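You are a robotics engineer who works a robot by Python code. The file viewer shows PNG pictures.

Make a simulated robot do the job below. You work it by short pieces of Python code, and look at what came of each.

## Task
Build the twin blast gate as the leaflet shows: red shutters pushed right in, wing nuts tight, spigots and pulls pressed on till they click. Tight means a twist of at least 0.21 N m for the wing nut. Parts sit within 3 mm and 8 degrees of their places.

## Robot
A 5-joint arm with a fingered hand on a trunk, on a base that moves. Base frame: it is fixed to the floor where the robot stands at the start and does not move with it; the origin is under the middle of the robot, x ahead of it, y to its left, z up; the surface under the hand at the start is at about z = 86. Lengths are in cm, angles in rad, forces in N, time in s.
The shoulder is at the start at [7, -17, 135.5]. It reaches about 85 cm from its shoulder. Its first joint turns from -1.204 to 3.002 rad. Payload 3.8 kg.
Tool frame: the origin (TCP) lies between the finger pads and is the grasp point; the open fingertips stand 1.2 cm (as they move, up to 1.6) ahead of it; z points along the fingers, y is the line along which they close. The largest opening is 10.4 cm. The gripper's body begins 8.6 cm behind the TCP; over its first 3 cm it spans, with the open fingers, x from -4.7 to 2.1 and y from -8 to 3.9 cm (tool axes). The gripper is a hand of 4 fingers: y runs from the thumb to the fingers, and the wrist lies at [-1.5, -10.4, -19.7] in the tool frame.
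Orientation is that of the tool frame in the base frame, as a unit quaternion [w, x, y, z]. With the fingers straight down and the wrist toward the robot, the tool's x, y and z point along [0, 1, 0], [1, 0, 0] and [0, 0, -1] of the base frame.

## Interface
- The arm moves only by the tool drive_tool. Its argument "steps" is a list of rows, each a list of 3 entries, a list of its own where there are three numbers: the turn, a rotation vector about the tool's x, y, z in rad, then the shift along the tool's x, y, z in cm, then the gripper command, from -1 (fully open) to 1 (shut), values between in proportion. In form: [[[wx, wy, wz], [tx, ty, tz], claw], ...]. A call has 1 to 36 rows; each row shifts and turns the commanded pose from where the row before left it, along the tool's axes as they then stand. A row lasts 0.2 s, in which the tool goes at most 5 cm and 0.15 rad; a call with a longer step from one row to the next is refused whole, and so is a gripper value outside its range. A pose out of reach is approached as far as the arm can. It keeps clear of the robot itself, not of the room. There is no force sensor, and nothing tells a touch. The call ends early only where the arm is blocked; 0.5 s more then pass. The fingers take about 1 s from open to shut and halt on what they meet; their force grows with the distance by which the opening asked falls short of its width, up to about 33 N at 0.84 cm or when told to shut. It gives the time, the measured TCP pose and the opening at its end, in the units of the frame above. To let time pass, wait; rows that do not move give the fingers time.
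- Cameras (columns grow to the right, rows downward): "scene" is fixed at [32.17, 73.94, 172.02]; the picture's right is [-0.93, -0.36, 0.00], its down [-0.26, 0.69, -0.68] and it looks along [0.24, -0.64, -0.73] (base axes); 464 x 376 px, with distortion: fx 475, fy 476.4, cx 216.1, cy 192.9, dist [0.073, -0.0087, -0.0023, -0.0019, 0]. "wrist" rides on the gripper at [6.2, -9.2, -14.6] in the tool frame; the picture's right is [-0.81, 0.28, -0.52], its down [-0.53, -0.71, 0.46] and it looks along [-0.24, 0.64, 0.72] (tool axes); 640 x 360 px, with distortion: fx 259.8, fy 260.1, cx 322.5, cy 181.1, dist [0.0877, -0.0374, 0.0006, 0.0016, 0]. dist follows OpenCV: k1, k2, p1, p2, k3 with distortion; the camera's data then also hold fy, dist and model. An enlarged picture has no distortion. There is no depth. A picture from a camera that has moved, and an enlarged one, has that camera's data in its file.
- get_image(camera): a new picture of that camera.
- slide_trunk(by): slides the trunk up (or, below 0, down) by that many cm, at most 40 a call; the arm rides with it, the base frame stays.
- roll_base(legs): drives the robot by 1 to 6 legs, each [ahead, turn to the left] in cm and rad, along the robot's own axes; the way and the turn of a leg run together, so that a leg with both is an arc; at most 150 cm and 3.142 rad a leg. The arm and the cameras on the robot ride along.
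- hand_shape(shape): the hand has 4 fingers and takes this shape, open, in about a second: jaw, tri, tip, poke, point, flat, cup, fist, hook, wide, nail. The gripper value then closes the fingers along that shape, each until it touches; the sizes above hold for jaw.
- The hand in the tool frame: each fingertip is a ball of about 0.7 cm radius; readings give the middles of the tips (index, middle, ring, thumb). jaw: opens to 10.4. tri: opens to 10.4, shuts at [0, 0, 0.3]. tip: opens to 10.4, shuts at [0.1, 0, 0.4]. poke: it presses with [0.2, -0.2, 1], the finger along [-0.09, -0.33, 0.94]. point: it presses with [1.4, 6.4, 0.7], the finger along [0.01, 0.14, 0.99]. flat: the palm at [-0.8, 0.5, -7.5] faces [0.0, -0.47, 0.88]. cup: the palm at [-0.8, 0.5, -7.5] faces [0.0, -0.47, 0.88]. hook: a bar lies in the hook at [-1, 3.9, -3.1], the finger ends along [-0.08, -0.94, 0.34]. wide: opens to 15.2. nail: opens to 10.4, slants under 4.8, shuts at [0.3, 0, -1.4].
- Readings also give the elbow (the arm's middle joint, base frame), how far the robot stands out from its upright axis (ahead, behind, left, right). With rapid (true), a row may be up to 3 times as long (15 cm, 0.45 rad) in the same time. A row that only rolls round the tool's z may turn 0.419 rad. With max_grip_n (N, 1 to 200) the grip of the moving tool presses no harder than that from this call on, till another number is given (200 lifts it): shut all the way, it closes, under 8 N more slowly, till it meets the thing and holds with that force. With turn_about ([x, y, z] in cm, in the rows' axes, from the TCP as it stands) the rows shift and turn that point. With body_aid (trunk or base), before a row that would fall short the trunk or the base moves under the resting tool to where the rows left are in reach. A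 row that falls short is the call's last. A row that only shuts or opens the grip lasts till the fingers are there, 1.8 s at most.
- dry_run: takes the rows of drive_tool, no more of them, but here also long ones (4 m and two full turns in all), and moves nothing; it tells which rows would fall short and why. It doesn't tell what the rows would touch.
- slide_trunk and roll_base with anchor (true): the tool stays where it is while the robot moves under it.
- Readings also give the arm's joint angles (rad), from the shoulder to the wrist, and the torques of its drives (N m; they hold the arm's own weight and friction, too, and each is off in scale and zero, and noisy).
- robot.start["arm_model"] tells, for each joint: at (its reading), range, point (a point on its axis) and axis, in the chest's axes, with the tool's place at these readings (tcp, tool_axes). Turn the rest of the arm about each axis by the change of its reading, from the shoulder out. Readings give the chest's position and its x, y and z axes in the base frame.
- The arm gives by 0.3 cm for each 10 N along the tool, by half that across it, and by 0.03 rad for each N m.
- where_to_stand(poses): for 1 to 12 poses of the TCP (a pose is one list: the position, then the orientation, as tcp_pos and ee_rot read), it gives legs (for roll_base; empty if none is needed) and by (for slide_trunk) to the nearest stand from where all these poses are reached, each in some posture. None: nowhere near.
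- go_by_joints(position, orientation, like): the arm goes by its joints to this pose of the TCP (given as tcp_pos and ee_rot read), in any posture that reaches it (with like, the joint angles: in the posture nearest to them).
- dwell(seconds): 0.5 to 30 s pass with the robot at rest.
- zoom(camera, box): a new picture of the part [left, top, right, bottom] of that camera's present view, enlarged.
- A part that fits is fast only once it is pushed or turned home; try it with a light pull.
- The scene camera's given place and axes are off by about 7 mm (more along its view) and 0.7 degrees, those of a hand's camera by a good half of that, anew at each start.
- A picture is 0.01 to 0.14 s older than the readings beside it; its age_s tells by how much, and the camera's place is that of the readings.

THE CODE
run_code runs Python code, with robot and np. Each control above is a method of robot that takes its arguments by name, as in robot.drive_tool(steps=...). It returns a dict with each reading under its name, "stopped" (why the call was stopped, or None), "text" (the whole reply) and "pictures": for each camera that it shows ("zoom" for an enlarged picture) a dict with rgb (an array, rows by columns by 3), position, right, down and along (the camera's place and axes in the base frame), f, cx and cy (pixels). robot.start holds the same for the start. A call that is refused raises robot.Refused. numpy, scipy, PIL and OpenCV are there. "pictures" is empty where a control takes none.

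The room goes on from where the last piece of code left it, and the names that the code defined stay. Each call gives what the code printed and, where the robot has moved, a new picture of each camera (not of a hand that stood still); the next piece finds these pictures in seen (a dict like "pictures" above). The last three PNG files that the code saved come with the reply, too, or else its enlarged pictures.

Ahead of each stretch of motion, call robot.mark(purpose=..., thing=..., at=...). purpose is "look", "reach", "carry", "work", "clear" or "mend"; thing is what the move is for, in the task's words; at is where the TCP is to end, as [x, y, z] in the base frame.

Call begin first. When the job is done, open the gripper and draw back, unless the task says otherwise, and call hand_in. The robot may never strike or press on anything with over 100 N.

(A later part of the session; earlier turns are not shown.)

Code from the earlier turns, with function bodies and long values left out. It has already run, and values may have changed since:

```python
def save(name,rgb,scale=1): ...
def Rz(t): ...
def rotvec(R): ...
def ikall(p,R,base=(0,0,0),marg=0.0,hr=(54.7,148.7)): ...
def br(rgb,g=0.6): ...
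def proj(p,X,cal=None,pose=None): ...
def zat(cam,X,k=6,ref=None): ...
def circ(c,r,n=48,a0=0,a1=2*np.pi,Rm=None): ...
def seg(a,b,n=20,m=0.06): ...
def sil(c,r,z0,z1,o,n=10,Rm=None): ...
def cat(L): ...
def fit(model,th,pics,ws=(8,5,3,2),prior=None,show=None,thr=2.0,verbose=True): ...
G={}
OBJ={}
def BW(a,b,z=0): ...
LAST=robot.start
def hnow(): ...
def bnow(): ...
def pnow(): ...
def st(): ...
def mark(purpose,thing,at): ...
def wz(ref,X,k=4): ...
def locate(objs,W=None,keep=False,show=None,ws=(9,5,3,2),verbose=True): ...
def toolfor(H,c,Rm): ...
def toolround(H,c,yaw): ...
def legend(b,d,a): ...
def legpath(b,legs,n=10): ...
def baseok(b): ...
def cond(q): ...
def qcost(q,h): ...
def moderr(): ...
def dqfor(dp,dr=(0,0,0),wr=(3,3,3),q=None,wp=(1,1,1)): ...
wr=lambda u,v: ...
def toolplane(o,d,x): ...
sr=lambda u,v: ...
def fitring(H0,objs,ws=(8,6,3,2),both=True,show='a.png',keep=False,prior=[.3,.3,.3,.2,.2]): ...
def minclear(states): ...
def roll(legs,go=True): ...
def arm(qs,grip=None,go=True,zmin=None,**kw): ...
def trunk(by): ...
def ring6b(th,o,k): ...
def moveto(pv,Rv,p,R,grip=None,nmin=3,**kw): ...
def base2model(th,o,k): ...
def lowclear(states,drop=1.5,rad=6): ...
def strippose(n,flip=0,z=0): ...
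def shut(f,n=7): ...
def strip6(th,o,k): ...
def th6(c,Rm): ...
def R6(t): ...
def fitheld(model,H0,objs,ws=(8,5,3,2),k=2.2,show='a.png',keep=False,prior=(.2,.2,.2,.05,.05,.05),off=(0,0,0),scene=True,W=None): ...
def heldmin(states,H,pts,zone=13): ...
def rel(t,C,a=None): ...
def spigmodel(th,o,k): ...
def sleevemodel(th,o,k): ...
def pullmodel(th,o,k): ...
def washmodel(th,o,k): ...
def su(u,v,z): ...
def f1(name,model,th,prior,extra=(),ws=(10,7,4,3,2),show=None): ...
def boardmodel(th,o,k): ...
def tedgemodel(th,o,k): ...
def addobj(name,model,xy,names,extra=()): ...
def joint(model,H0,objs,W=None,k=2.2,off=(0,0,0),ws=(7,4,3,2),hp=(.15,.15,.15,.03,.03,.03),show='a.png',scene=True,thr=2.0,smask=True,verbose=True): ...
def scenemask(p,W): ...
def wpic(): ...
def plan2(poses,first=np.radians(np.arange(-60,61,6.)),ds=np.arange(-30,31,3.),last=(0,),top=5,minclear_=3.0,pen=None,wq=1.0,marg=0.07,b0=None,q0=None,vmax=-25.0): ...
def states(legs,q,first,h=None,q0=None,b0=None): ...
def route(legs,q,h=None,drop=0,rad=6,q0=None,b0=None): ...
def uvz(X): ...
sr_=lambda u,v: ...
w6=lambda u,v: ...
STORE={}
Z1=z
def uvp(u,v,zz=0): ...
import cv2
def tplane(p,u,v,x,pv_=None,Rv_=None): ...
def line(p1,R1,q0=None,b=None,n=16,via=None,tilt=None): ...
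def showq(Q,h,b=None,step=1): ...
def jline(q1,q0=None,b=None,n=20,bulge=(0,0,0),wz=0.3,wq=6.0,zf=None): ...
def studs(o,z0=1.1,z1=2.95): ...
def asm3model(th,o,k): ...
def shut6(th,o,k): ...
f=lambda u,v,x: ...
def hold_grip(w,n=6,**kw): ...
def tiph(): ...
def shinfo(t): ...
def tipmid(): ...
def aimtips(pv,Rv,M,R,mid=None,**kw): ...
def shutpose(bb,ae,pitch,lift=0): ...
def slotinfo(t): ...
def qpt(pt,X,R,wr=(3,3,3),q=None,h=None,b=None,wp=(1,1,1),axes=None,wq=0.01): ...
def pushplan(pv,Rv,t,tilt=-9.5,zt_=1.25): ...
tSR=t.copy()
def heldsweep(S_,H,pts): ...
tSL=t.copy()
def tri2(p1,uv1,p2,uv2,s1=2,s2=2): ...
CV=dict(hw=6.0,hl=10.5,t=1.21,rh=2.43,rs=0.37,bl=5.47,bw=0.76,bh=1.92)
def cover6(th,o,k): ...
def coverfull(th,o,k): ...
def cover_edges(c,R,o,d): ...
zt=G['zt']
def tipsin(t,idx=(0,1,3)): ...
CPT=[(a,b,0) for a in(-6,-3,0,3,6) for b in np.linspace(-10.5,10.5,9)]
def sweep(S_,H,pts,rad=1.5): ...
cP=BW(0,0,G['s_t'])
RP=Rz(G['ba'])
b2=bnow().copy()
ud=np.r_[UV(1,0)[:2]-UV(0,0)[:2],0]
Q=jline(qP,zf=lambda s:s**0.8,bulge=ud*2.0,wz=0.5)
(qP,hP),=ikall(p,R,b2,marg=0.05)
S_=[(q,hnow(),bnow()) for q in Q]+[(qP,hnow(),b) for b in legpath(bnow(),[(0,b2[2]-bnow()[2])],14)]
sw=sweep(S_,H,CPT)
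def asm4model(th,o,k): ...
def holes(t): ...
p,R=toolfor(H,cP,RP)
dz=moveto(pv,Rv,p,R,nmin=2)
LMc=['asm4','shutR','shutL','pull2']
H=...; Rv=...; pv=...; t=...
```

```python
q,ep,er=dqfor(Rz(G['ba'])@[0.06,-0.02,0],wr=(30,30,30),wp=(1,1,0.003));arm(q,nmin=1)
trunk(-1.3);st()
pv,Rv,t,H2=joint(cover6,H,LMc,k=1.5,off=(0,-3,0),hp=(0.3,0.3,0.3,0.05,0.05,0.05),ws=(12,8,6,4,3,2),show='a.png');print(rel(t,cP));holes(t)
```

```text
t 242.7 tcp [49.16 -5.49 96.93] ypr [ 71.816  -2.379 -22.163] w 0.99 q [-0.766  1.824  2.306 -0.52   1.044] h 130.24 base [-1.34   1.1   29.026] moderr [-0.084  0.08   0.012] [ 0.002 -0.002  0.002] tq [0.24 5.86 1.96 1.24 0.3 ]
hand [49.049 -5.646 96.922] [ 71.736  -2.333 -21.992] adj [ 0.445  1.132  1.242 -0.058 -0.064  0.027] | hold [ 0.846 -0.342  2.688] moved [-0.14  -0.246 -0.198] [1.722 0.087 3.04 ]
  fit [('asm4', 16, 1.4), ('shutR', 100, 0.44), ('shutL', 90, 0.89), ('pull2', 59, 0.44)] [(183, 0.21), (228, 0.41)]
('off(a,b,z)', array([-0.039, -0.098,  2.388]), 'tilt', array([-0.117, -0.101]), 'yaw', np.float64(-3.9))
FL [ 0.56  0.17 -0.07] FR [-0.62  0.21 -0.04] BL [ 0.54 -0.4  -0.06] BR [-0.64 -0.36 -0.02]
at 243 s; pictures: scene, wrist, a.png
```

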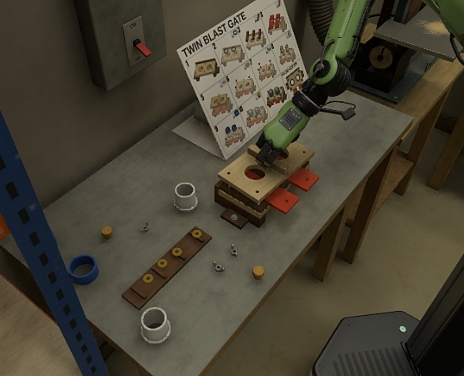

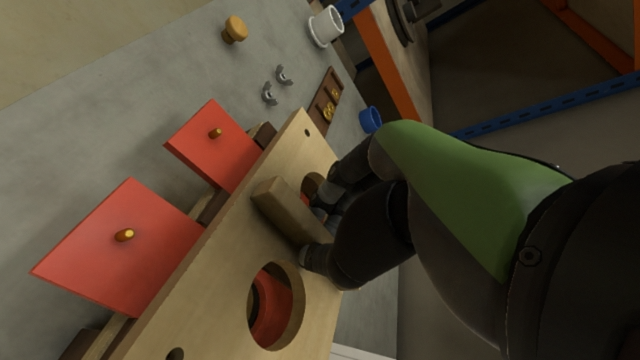

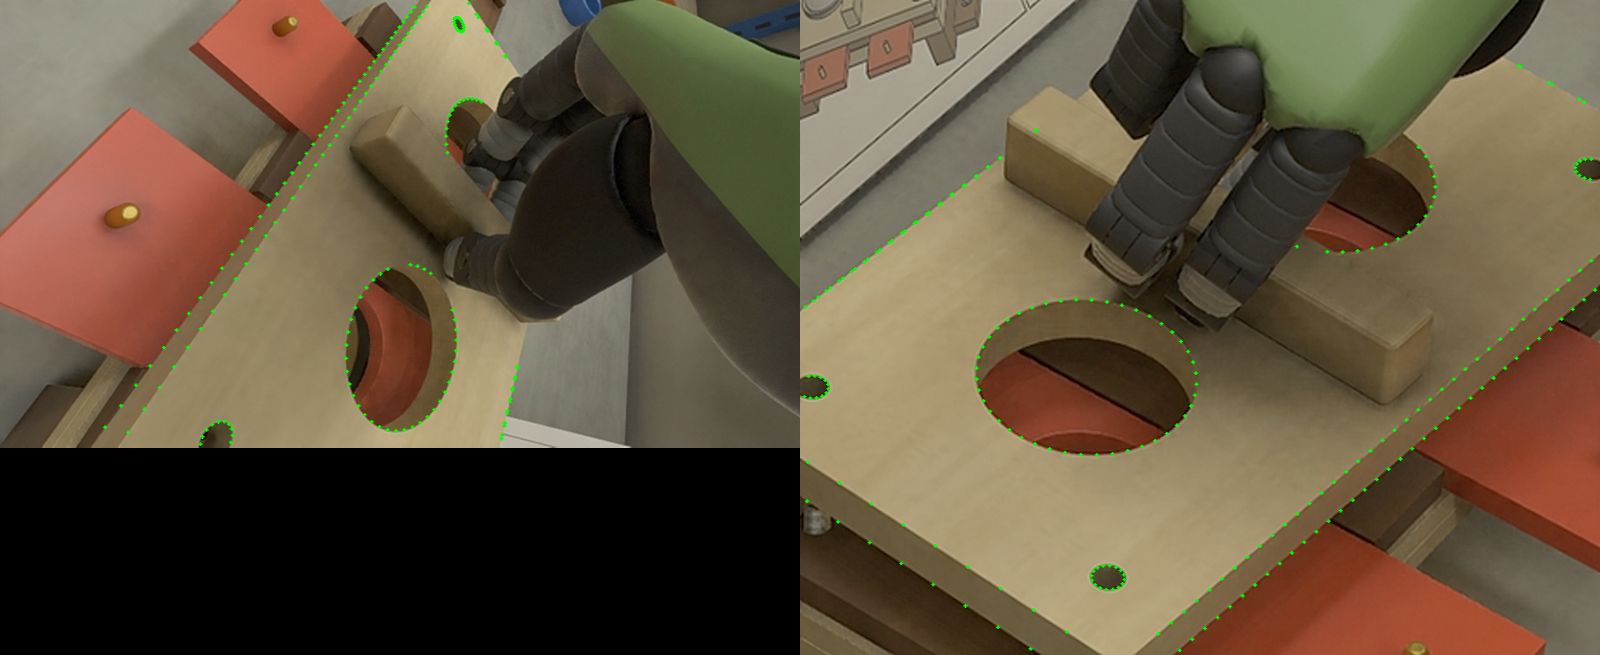

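```python
mark('mend','cover plate',pnow()+[0,0,0.5])
trunk(0.85);st();print(LAST['fingertips'])
pv,Rv,t,H2=joint(cover6,H2,LMc,k=1.5,off=(0,-3,0),hp=(0.3,0.3,0.3,0.05,0.05,0.05),ws=(14,10,6,4,3,2),show='a.png');print(rel(t,cP));holes(t)
def crop(p,X,half=14,s=14,pts=(),g=0.6):
    q=np.array(proj(p,np.array(X))).ravel();x0,y0=int(round(q[0]))-half,int(round(q[1]))-half
    im=br(p['rgb'],g);im=np.pad(im,((60,60),(60,60),(0,0)))[y0+60:y0+60+2*half,x0+60:x0+60+2*half];im=cv2.resize(im,None,fx=s,fy=s,interpolation=cv2.INTER_CUBIC)
    for P_ in pts:
        for u,v in np.array(proj(p,np.array(P_))).reshape(-1,2): cv2.circle(im,(int((u-x0+0.5)*s),int((v-y0+0.5)*s)),1,(0,255,0),-1)
    return im
cpts=lambda c,r,n=24:np.array([c+r*np.array([np.cos(a),np.sin(a),0]) for a in np.linspace(0,2*np.pi,n,endpoint=False)])
ims=[crop(Z1,BW(a,b,3.0),pts=[cpts(BW(a,b,3.3),0.23),cpts(BW(a,b,3.23),0.3)]) for a,b in((-4.2,-8.707),(4.2,8.707))]
save('b.png',np.hstack(ims))
```

```text
t 243.5 tcp [49.21 -5.79 97.23] ypr [ 71.906  -2.192 -21.831] w 1.01 q [-0.773  1.808  2.293 -0.504  1.026] h 131.0 base [-1.22   1.16  29.092] moderr [-0.149 -0.008  0.039] [ 0.001 -0.    -0.001] tq [7.68 9.03 1.6  0.03 0.26]
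[[0.84, 1.07, 0.32], [-0.84, 1.13, 0.33], [-2.42, -0.38, -6.69], [0.03, -1.43, 0.31]]
hand [49.151 -5.902 97.194] [ 72.011  -2.    -21.518] adj [ 0.672  2.948  1.914 -0.085  0.055  0.005] | hold [ 0.911 -0.2    2.81 ] moved [0.065 0.142 0.121] [-1.432 -0.343 -1.706]
  fit [('asm4', 19, 1.39), ('shutR', 97, 0.45), ('shutL', 90, 0.79), ('pull2', 58, 0.41)] [(182, 0.32), (231, 0.37)]
('off(a,b,z)', array([ 0.098, -0.178,  2.529]), 'tilt', array([ 0.246, -0.049]), 'yaw', np.float64(-1.51))
FL [ 0.33 -0.07  0.13] FR [-0.13 -0.06  0.05] BL [ 0.33 -0.29  0.13] BR [-0.13 -0.29  0.06]
at 244 s; pictures: scene, wrist, a.png, b.png
```

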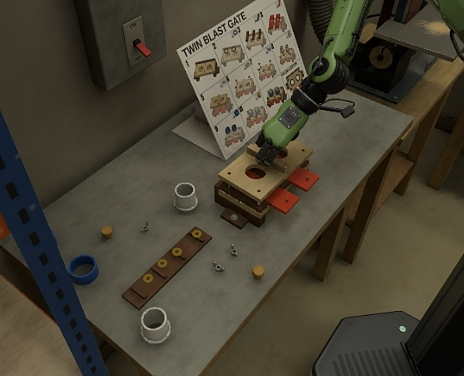

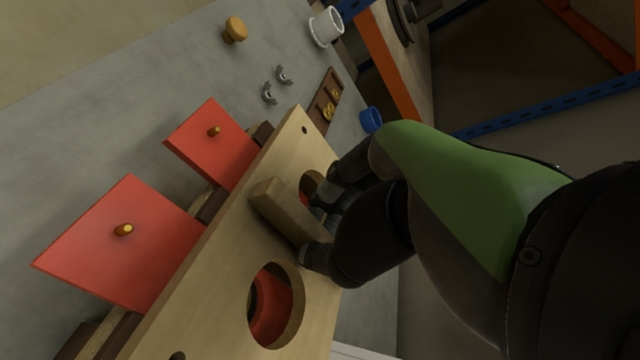

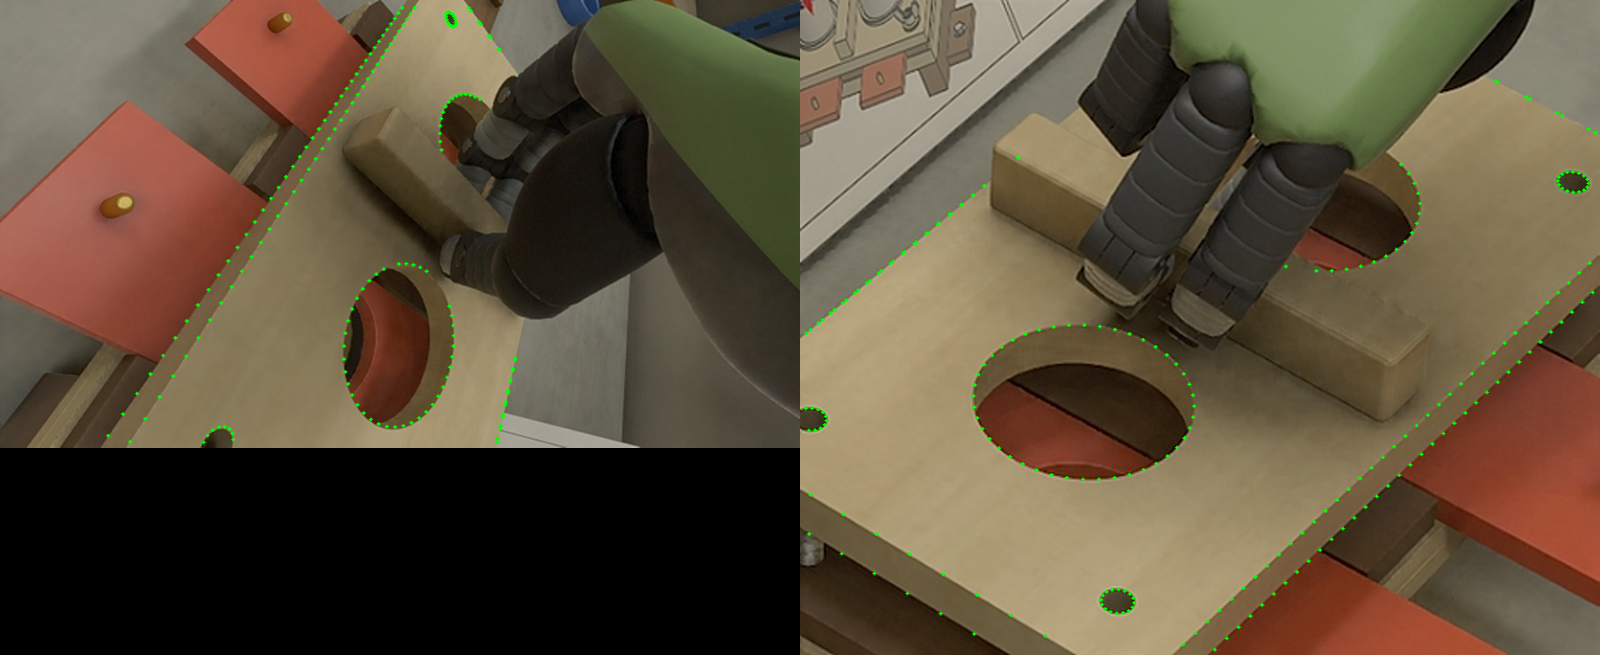

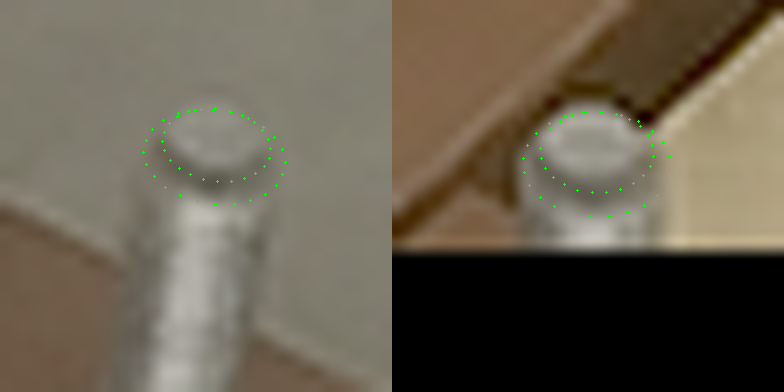

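```python
def shuttail(th,o,k):
    c=np.r_[th[:2],G['bz']];R=Rz(th[2]);Wf=lambda a,b,z=0:c+R@[a,b,z];t_=G['h_t'];hw=G['h_hw'];hl=G['h_hl'];ol=R.T@(o-c)
    L=[seg(Wf(-hl,-hw,t_),Wf(-hl,hw,t_),16)]+[seg(Wf(-hl,s*hw,t_),Wf(-4.3,s*hw,t_),14) for s in(1,-1)]
    if ol[0]<-hl: L.append(seg(Wf(-hl,-hw,0),Wf(-hl,hw,0),16))
    for s in(1,-1):
        if s*ol[1]>hw: L.append(seg(Wf(-hl,s*hw,0),Wf(-4.3,s*hw,0),14))
    L.append(sil(Wf(G['h_pa'],0,t_),0.3,0.1,0.7,o,6))
    return cat(L)
ZS=zat('scene',BW(-8,0,0.7),6);TS={}
for nm,t0 in(('R',tSR),('L',tSL)):
    out=fit(shuttail,np.r_[t0[:2],t0[5]],[ZS],ws=(5,3,2),prior=[.2,.2,.01]);TS[nm]=out[0] if isinstance(out,tuple) else out
    print(nm,(Rz(G['ba']).T[:2,:2]@(TS[nm][:2]-BW(0,0)[:2])).round(3),np.degrees(TS[nm][2]-G['ba']).round(2),'before',(Rz(G['ba']).T@(t0[:3]-BW(0,0))).round(3))
OBJ['tailR']=(lambda th,o,k:shuttail(TS['R'],o,k),['bx','by','bz']);OBJ['tailL']=(lambda th,o,k:shuttail(TS['L'],o,k),['bx','by','bz'])
pv,Rv=locate(['tailR','tailL','pull2','spigF'],show='a.png');W=locate.W
def coverholes(th,o,k):
    c=np.array(th[:3]);R=R6(th);top=c+R@[0,0,CV['t']]
    return cat([circ(top+R@[0,4.354,0],CV['rh'],60,Rm=R)]+[circ(top+R@[a*4.2,s*8.707,0],CV['rs'],30,Rm=R) for s in(1,-1) for a in(1,-1)])
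Zc=[zat('scene',BW(0,5,4),6),zat('scene',BW(-1,-5,4),6)]
for nm,pics,model,pr in(('scene free',Zc,cover6,[.3,.3,.3,.02,.02,.03]),('wrist',[wz(W,BW(-2,-4,4),1.6),wz(W,BW(-2,4,4),2.5)],cover6,[.3,.3,.3,.02,.02,.03]),('scene z fixed',Zc,coverholes,[.3,.3,.002,.002,.002,.03])):
    out=fit(model,t,pics,ws=(6,4,3,2),prior=pr,show='b.png' if nm=='wrist' else None,verbose=False);tt=out[0] if isinstance(out,tuple) else out;print(nm,rel(tt,cP))
```

```text
fit [45.771 -9.505 -0.315] n 86 med 0.07 inl 1.0
R [-2.187 -4.553] -0.03 before [-2.155 -4.568 -0.03 ]
fit [48.48  -1.183 -0.315] n 86 med 0.09 inl 1.0
L [-2.18   4.198] -0.05 before [-2.179  4.227  0.014]
vis [49.112 -5.859 97.151] [ 72.007  -2.128 -21.706] adj [ 1.809 -0.867  1.729 -0.124  0.098 -0.038] n [('tailR', 86), ('tailL', 86), ('pull2', 59), ('spigF', 125)] med 0.36 inl 0.96
scene free ('off(a,b,z)', array([ 0.142, -0.26 ,  2.44 ]), 'tilt', array([ 0.105, -0.101]), 'yaw', np.float64(-1.65))
wrist ('off(a,b,z)', array([ 0.049, -0.176,  2.516]), 'tilt', array([ 0.61 , -0.414]), 'yaw', np.float64(-1.38))
scene z fixed ('off(a,b,z)', array([ 0.091, -0.171,  2.529]), 'tilt', array([ 0.206, -0.027]), 'yaw', np.float64(-1.6))
at 244 s; pictures: a.png, b.png
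```

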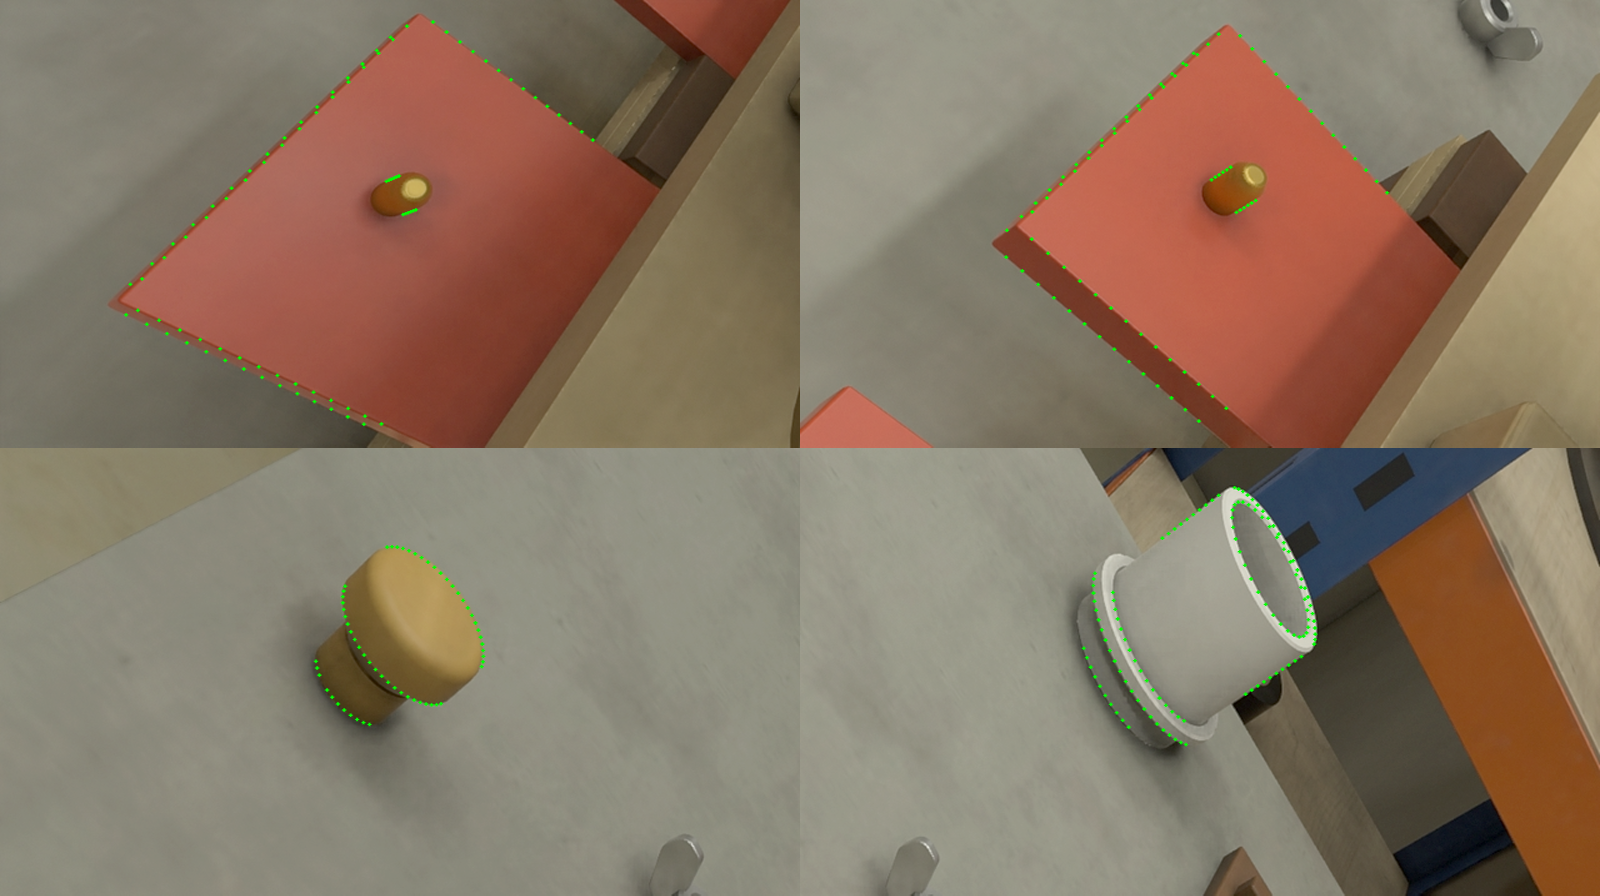

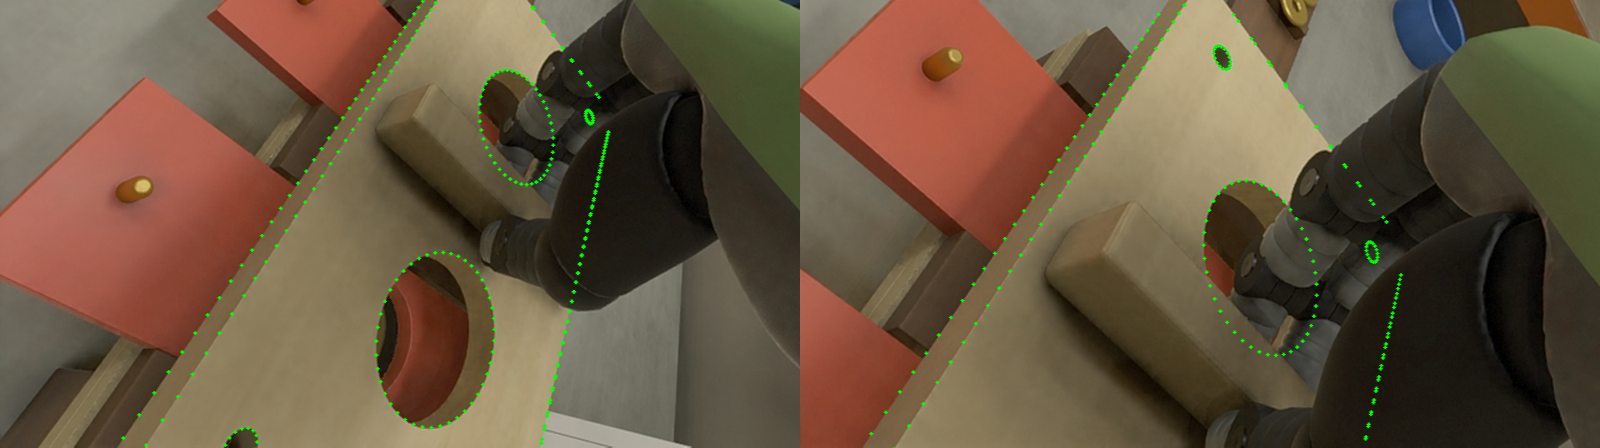

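```python
LMc=['tailR','tailL','pull2','spigF']
pv,Rv,t,H=joint(cover6,H2,LMc,k=1.5,off=(0,-3,0),hp=(0.3,0.3,0.3,0.05,0.05,0.05),ws=(6,4,3,2),show='a.png');holes(t)
p,R=toolfor(H,np.r_[cP[:2],t[2]+0.2],RP)
q,ep,er=dqfor(p-pv,rotvec(R@Rv.T),wr=(30,30,30),wp=(1,1,0.003));print('z change if free',(p-pv)[2]-ep[2])
q,ep,er=dqfor(p-pv,rotvec(R@Rv.T),wr=(3,3,60),wp=(3,3,3));print('z held: errors',ep,Rz(G['ba']).T@er)
```

```text
hand [49.128 -5.875 97.18 ] [ 72.032  -2.083 -21.66 ] adj [ 1.306  0.145  2.18  -0.108  0.082 -0.009] | hold [ 0.895 -0.219  2.793] moved [-0.017 -0.02  -0.017] [0.095 0.164 0.052]
  fit [('tailR', 86, 0.74), ('tailL', 86, 0.4), ('pull2', 58, 0.48), ('spigF', 126, 0.5)] [(184, 0.57), (231, 0.4)]
FL [ 0.32 -0.06  0.14] FR [-0.15 -0.06  0.06] BL [ 0.32 -0.29  0.14] BR [-0.15 -0.29  0.06] 
z change if free 0.027693374553422245
z held: errors [-0.    -0.001  0.001] [0.255 0.774 0.001]
at 244 s; pictures: a.png
```

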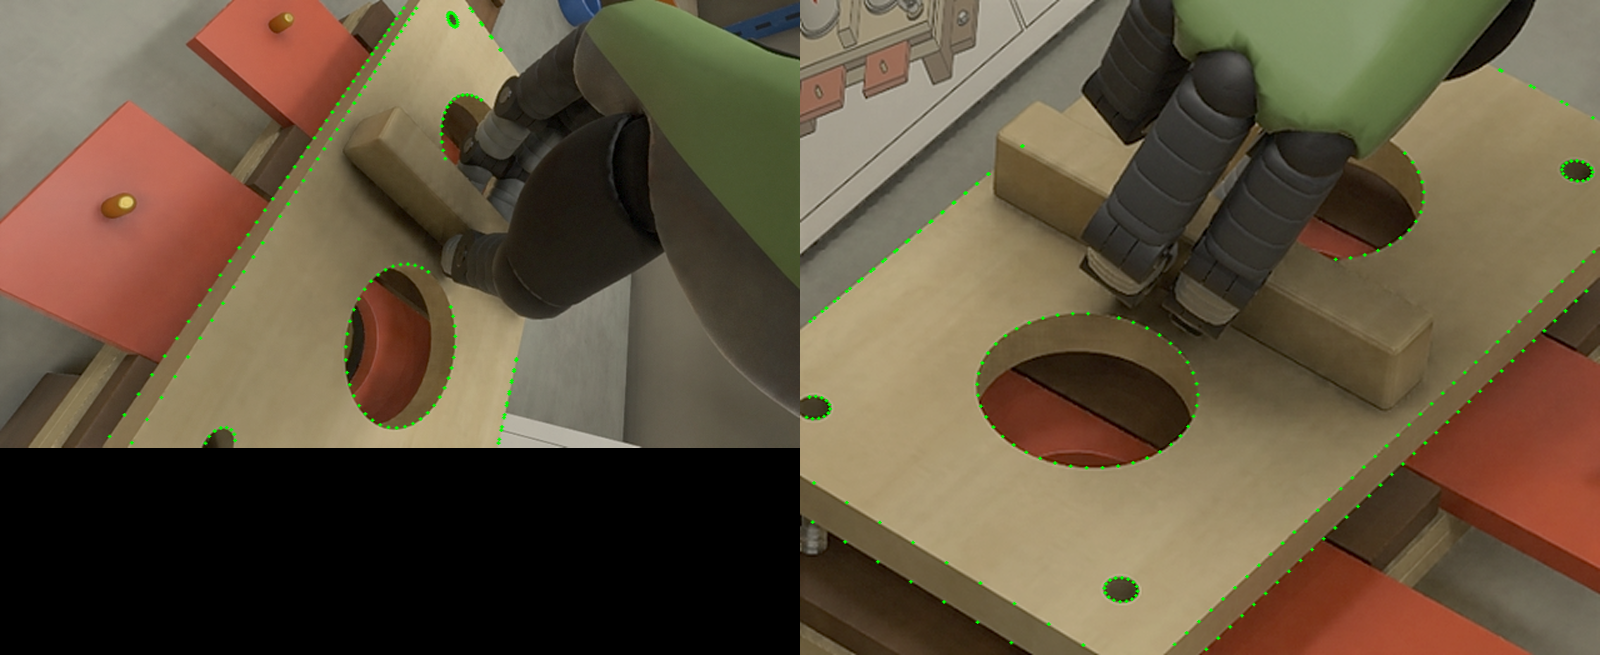

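```python
dz=moveto(pv,Rv,p,R,nmin=2);st()
pv,Rv,t,H=joint(cover6,H,LMc,k=1.5,off=(0,-3,0),hp=(0.3,0.3,0.3,0.05,0.05,0.05),ws=(10,6,4,3,2),show='a.png');print(rel(t,cP));holes(t)
```

```text
t 244.2 tcp [49.27 -5.61 97.33] ypr [ 73.472  -1.763 -21.768] w 1.01 q [-0.775  1.82   2.292 -0.487  1.016] h 130.95 base [-1.14   1.16  29.059] moderr [-0.007 -0.021  0.153] [-0.     0.002  0.   ] tq [7.03 8.23 1.41 0.05 0.23]
hand [49.084 -5.678 97.238] [ 73.476  -1.704 -21.866] adj [-0.626  0.407  1.133 -0.118 -0.055 -0.012] | hold [ 0.91  -0.254  2.744] moved [ 0.016 -0.035 -0.049] [-0.092  0.06  -0.014]
  fit [('tailR', 86, 0.51), ('tailL', 86, 0.42), ('pull2', 58, 0.5), ('spigF', 126, 0.43)] [(181, 0.28), (238, 0.26)]
('off(a,b,z)', array([-0.036, -0.053,  2.634]), 'tilt', array([-0.037, -0.172]), 'yaw', np.float64(-0.08))
FL [-0.02 -0.05  0.18] FR [-0.05 -0.05  0.19] BL [-0.02 -0.06  0.2 ] BR [-0.05 -0.06  0.22]
at 244 s; pictures: scene, wrist, a.png
```

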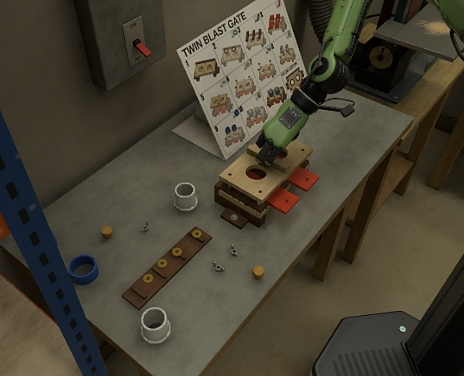

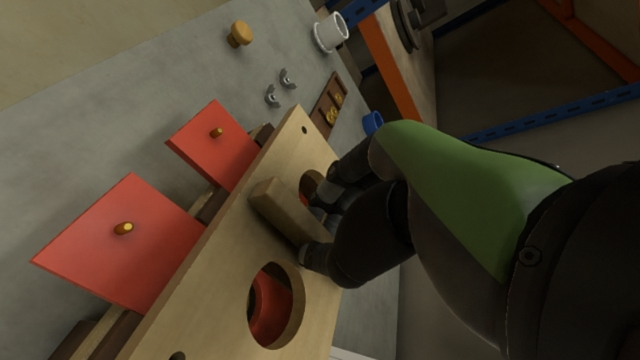

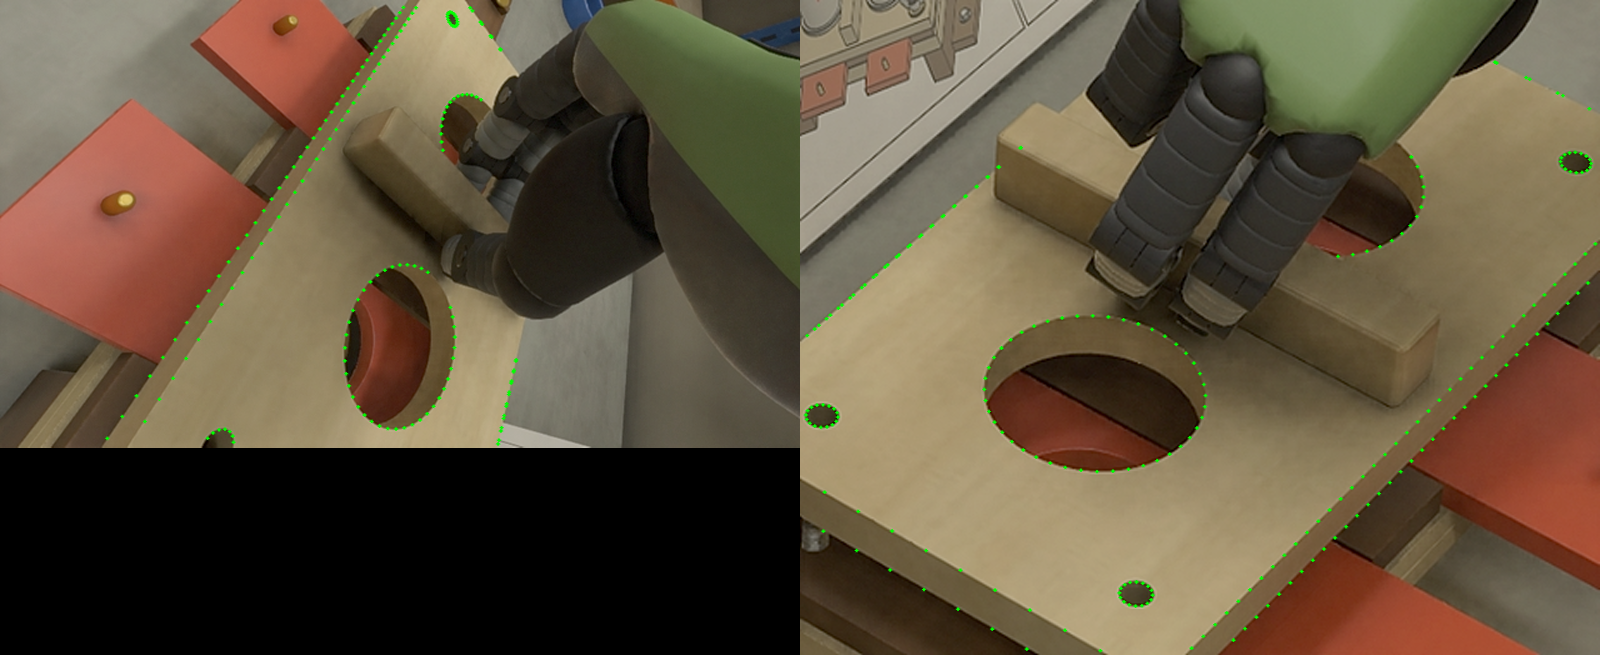

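```python
mark('carry','cover plate',p-[0,0,2.6])
trunk(-0.38);st()
pv,Rv,t,H2=joint(cover6,H,LMc,k=1.5,off=(0,-3,0),hp=(0.3,0.3,0.3,0.05,0.05,0.05),ws=(10,6,4,3,2),show='a.png');print(rel(t,cP));holes(t)
```

```text
t 245.0 tcp [49.24 -5.61 96.85] ypr [ 73.827  -1.711 -21.873] w 1.01 q [-0.775  1.826  2.29  -0.482  1.016] h 130.64 base [-1.2    1.11  29.059] moderr [-0.028 -0.017 -0.058] [0.001 0.001 0.   ] tq [6.88 7.87 1.14 0.13 0.23]
hand [49.06  -5.633 96.84 ] [ 73.865  -1.664 -21.85 ] adj [-0.412 -0.264  0.917 -0.107 -0.065 -0.09 ] | hold [ 0.91  -0.245  2.759] moved [-0.     0.009  0.015] [ 0.198 -0.322  0.28 ]
  fit [('tailR', 86, 0.52), ('tailL', 86, 0.39), ('pull2', 58, 0.48), ('spigF', 125, 0.41)] [(183, 0.23), (235, 0.34)]
('off(a,b,z)', array([-0.067, -0.009,  2.222]), 'tilt', array([-0.149, -0.472]), 'yaw', np.float64(-0.03))
FL [-0.06 -0.01 -0.27] FR [-0.07 -0.01 -0.23] BL [-0.06 -0.01 -0.2 ] BR [-0.07 -0.01 -0.16]
at 245 s; pictures: scene, wrist, a.png
```

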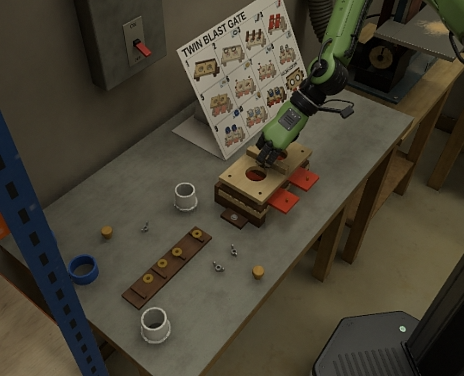

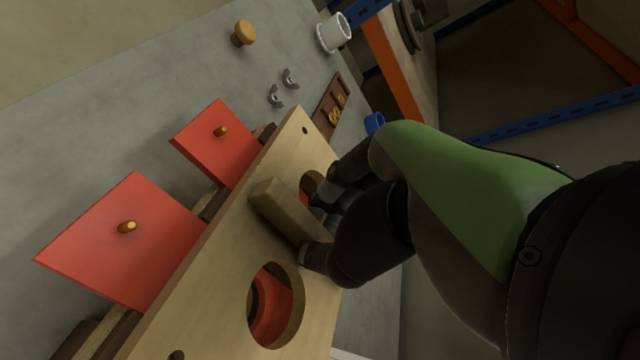

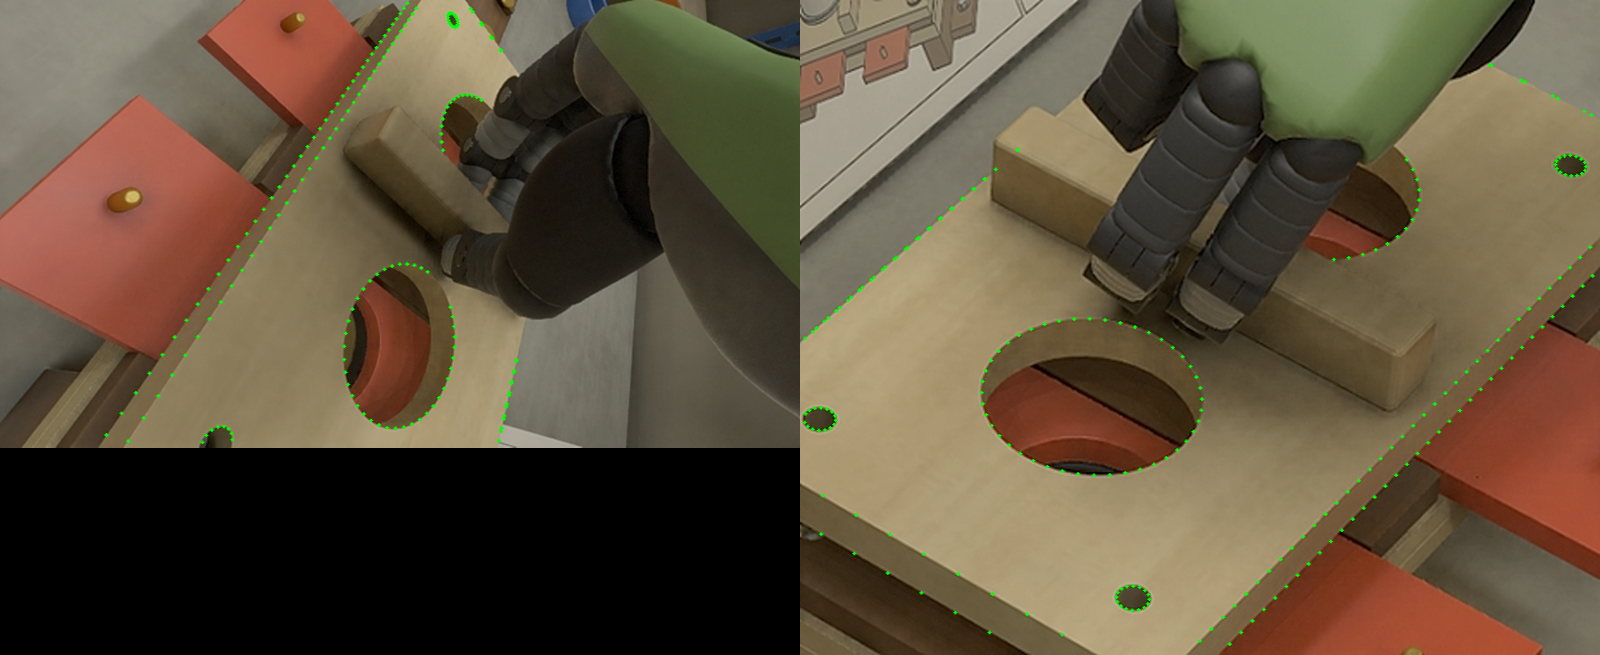

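```python
trunk(-1.0);st()
pv,Rv,t,H2=joint(cover6,H2,LMc,k=1.5,off=(0,-3,0),hp=(0.3,0.3,0.3,0.05,0.05,0.05),ws=(10,6,4,3,2),show='a.png',verbose=False);print(rel(t,cP));holes(t)
o=t[2]-cP[2]
if o<1.4:
    trunk(-o+0.02);st()
    pv,Rv,t,H2=joint(cover6,H2,LMc,k=1.5,off=(0,-3,0),hp=(0.3,0.3,0.3,0.05,0.05,0.05),ws=(10,6,4,3,2),show='a.png');print(rel(t,cP));holes(t)
z=zat('scene',BW(-1,0,2),4);save('b.png',br(z['rgb']),2)
```

```text
t 245.9 tcp [49.19 -5.52 95.87] ypr [ 73.679  -1.627 -21.905] w 1.01 q [-0.775  1.826  2.292 -0.485  1.018] h 129.59 base [-1.25   1.05  29.064] moderr [ 0.011  0.115 -0.002] [-0.001  0.    -0.   ] tq [7.37 7.8  1.42 0.25 0.23]
('off(a,b,z)', array([-0.065, -0.004,  1.204]), 'tilt', array([-0.222, -0.27 ]), 'yaw', np.float64(-0.04))
FL [-0.06 -0.   -1.29] FR [-0.07 -0.   -1.22] BL [-0.06 -0.01 -1.25] BR [-0.07 -0.01 -1.18] 
t 246.7 tcp [49.3  -5.54 94.79] ypr [ 73.679  -1.627 -21.905] w 1.01 q [-0.775  1.827  2.292 -0.485  1.019] h 128.44 base [-1.21   1.2   29.064] moderr [ 0.076 -0.061  0.059] [-0.001  0.    -0.   ] tq [6.95 7.92 1.38 0.15 0.22]
hand [49.081 -5.587 94.688] [ 73.725  -1.659 -21.835] adj [-0.668 -0.907  0.745 -0.07  -0.051 -0.02 ] | hold [ 0.909 -0.256  2.767] moved [ 0.003 -0.005 -0.   ] [ 0.082 -0.072 -0.005]
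  fit [('tailR', 86, 0.46), ('tailL', 86, 0.35), ('pull2', 57, 0.62), ('spigF', 125, 0.45)] [(183, 0.21), (231, 0.28)]
('off(a,b,z)', array([-0.059,  0.03 ,  0.063]), 'tilt', array([-0.298, -0.378]), 'yaw', np.float64(-0.06))
FL [-0.05  0.03 -2.45] FR [-0.07  0.03 -2.36] BL [-0.05  0.03 -2.39] BR [-0.07  0.03 -2.3 ]
at 247 s; pictures: scene, wrist, a.png, b.png
```

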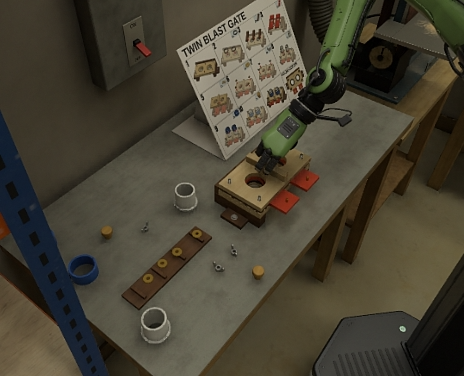

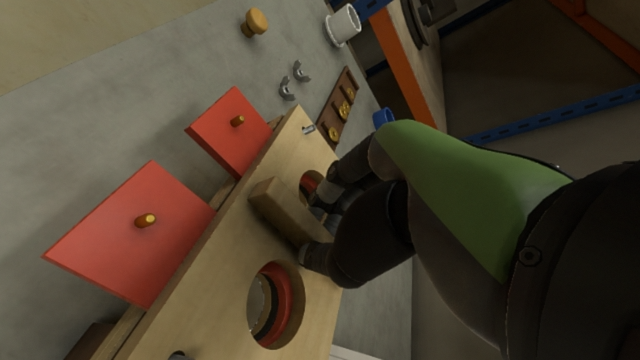

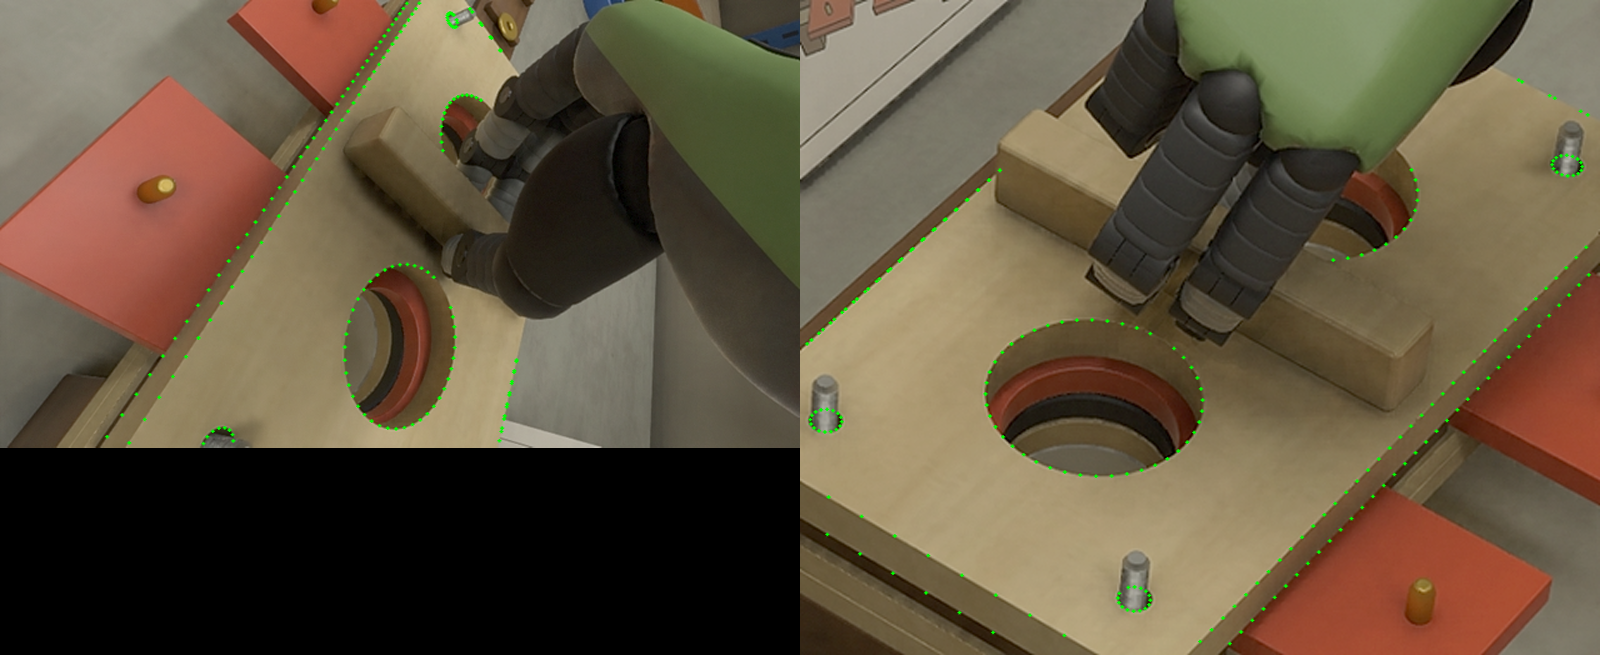

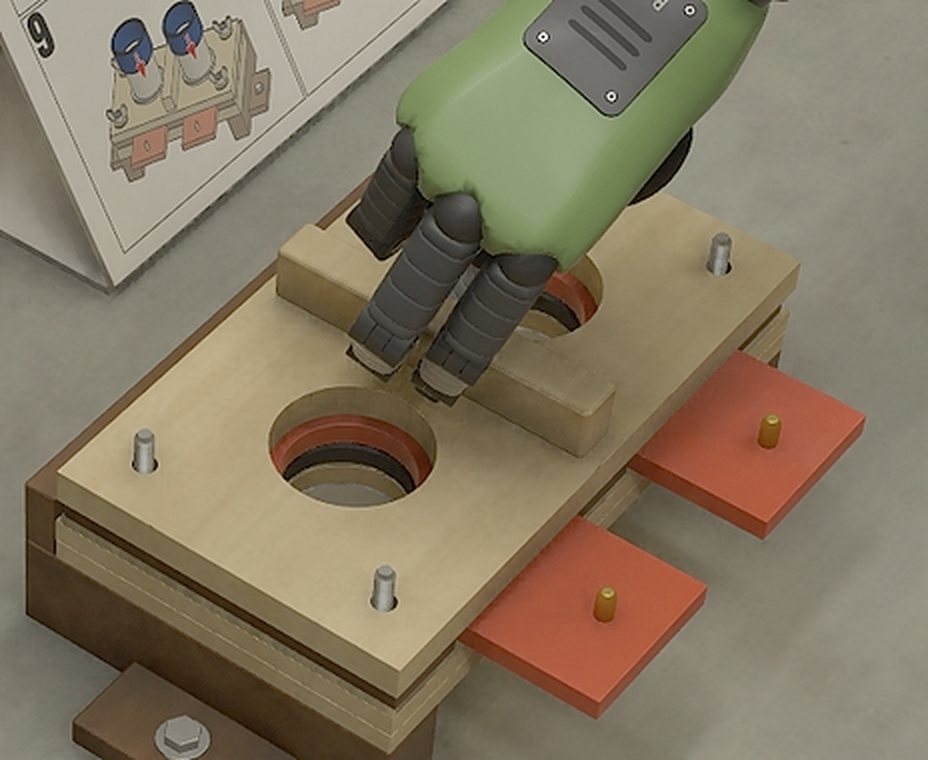

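```python
STORE['wS']=zat('scene',np.r_[61.7,21,zt+1],6)
row=lambda ks:np.hstack([br(STORE[k]['rgb']) for k in ks])
save('a.png',np.vstack([row(['w1d','w2d']),row(['w3d','w4d'])]),1.2)
save('b.png',br(STORE['wS']['rgb']),2.4)
save('c.png',np.vstack([row(['nut2d','nut3d']),row(['nut1e','nut1c'])]),1.2)
```

```text
at 247 s; pictures: a.png, b.png, c.png
```

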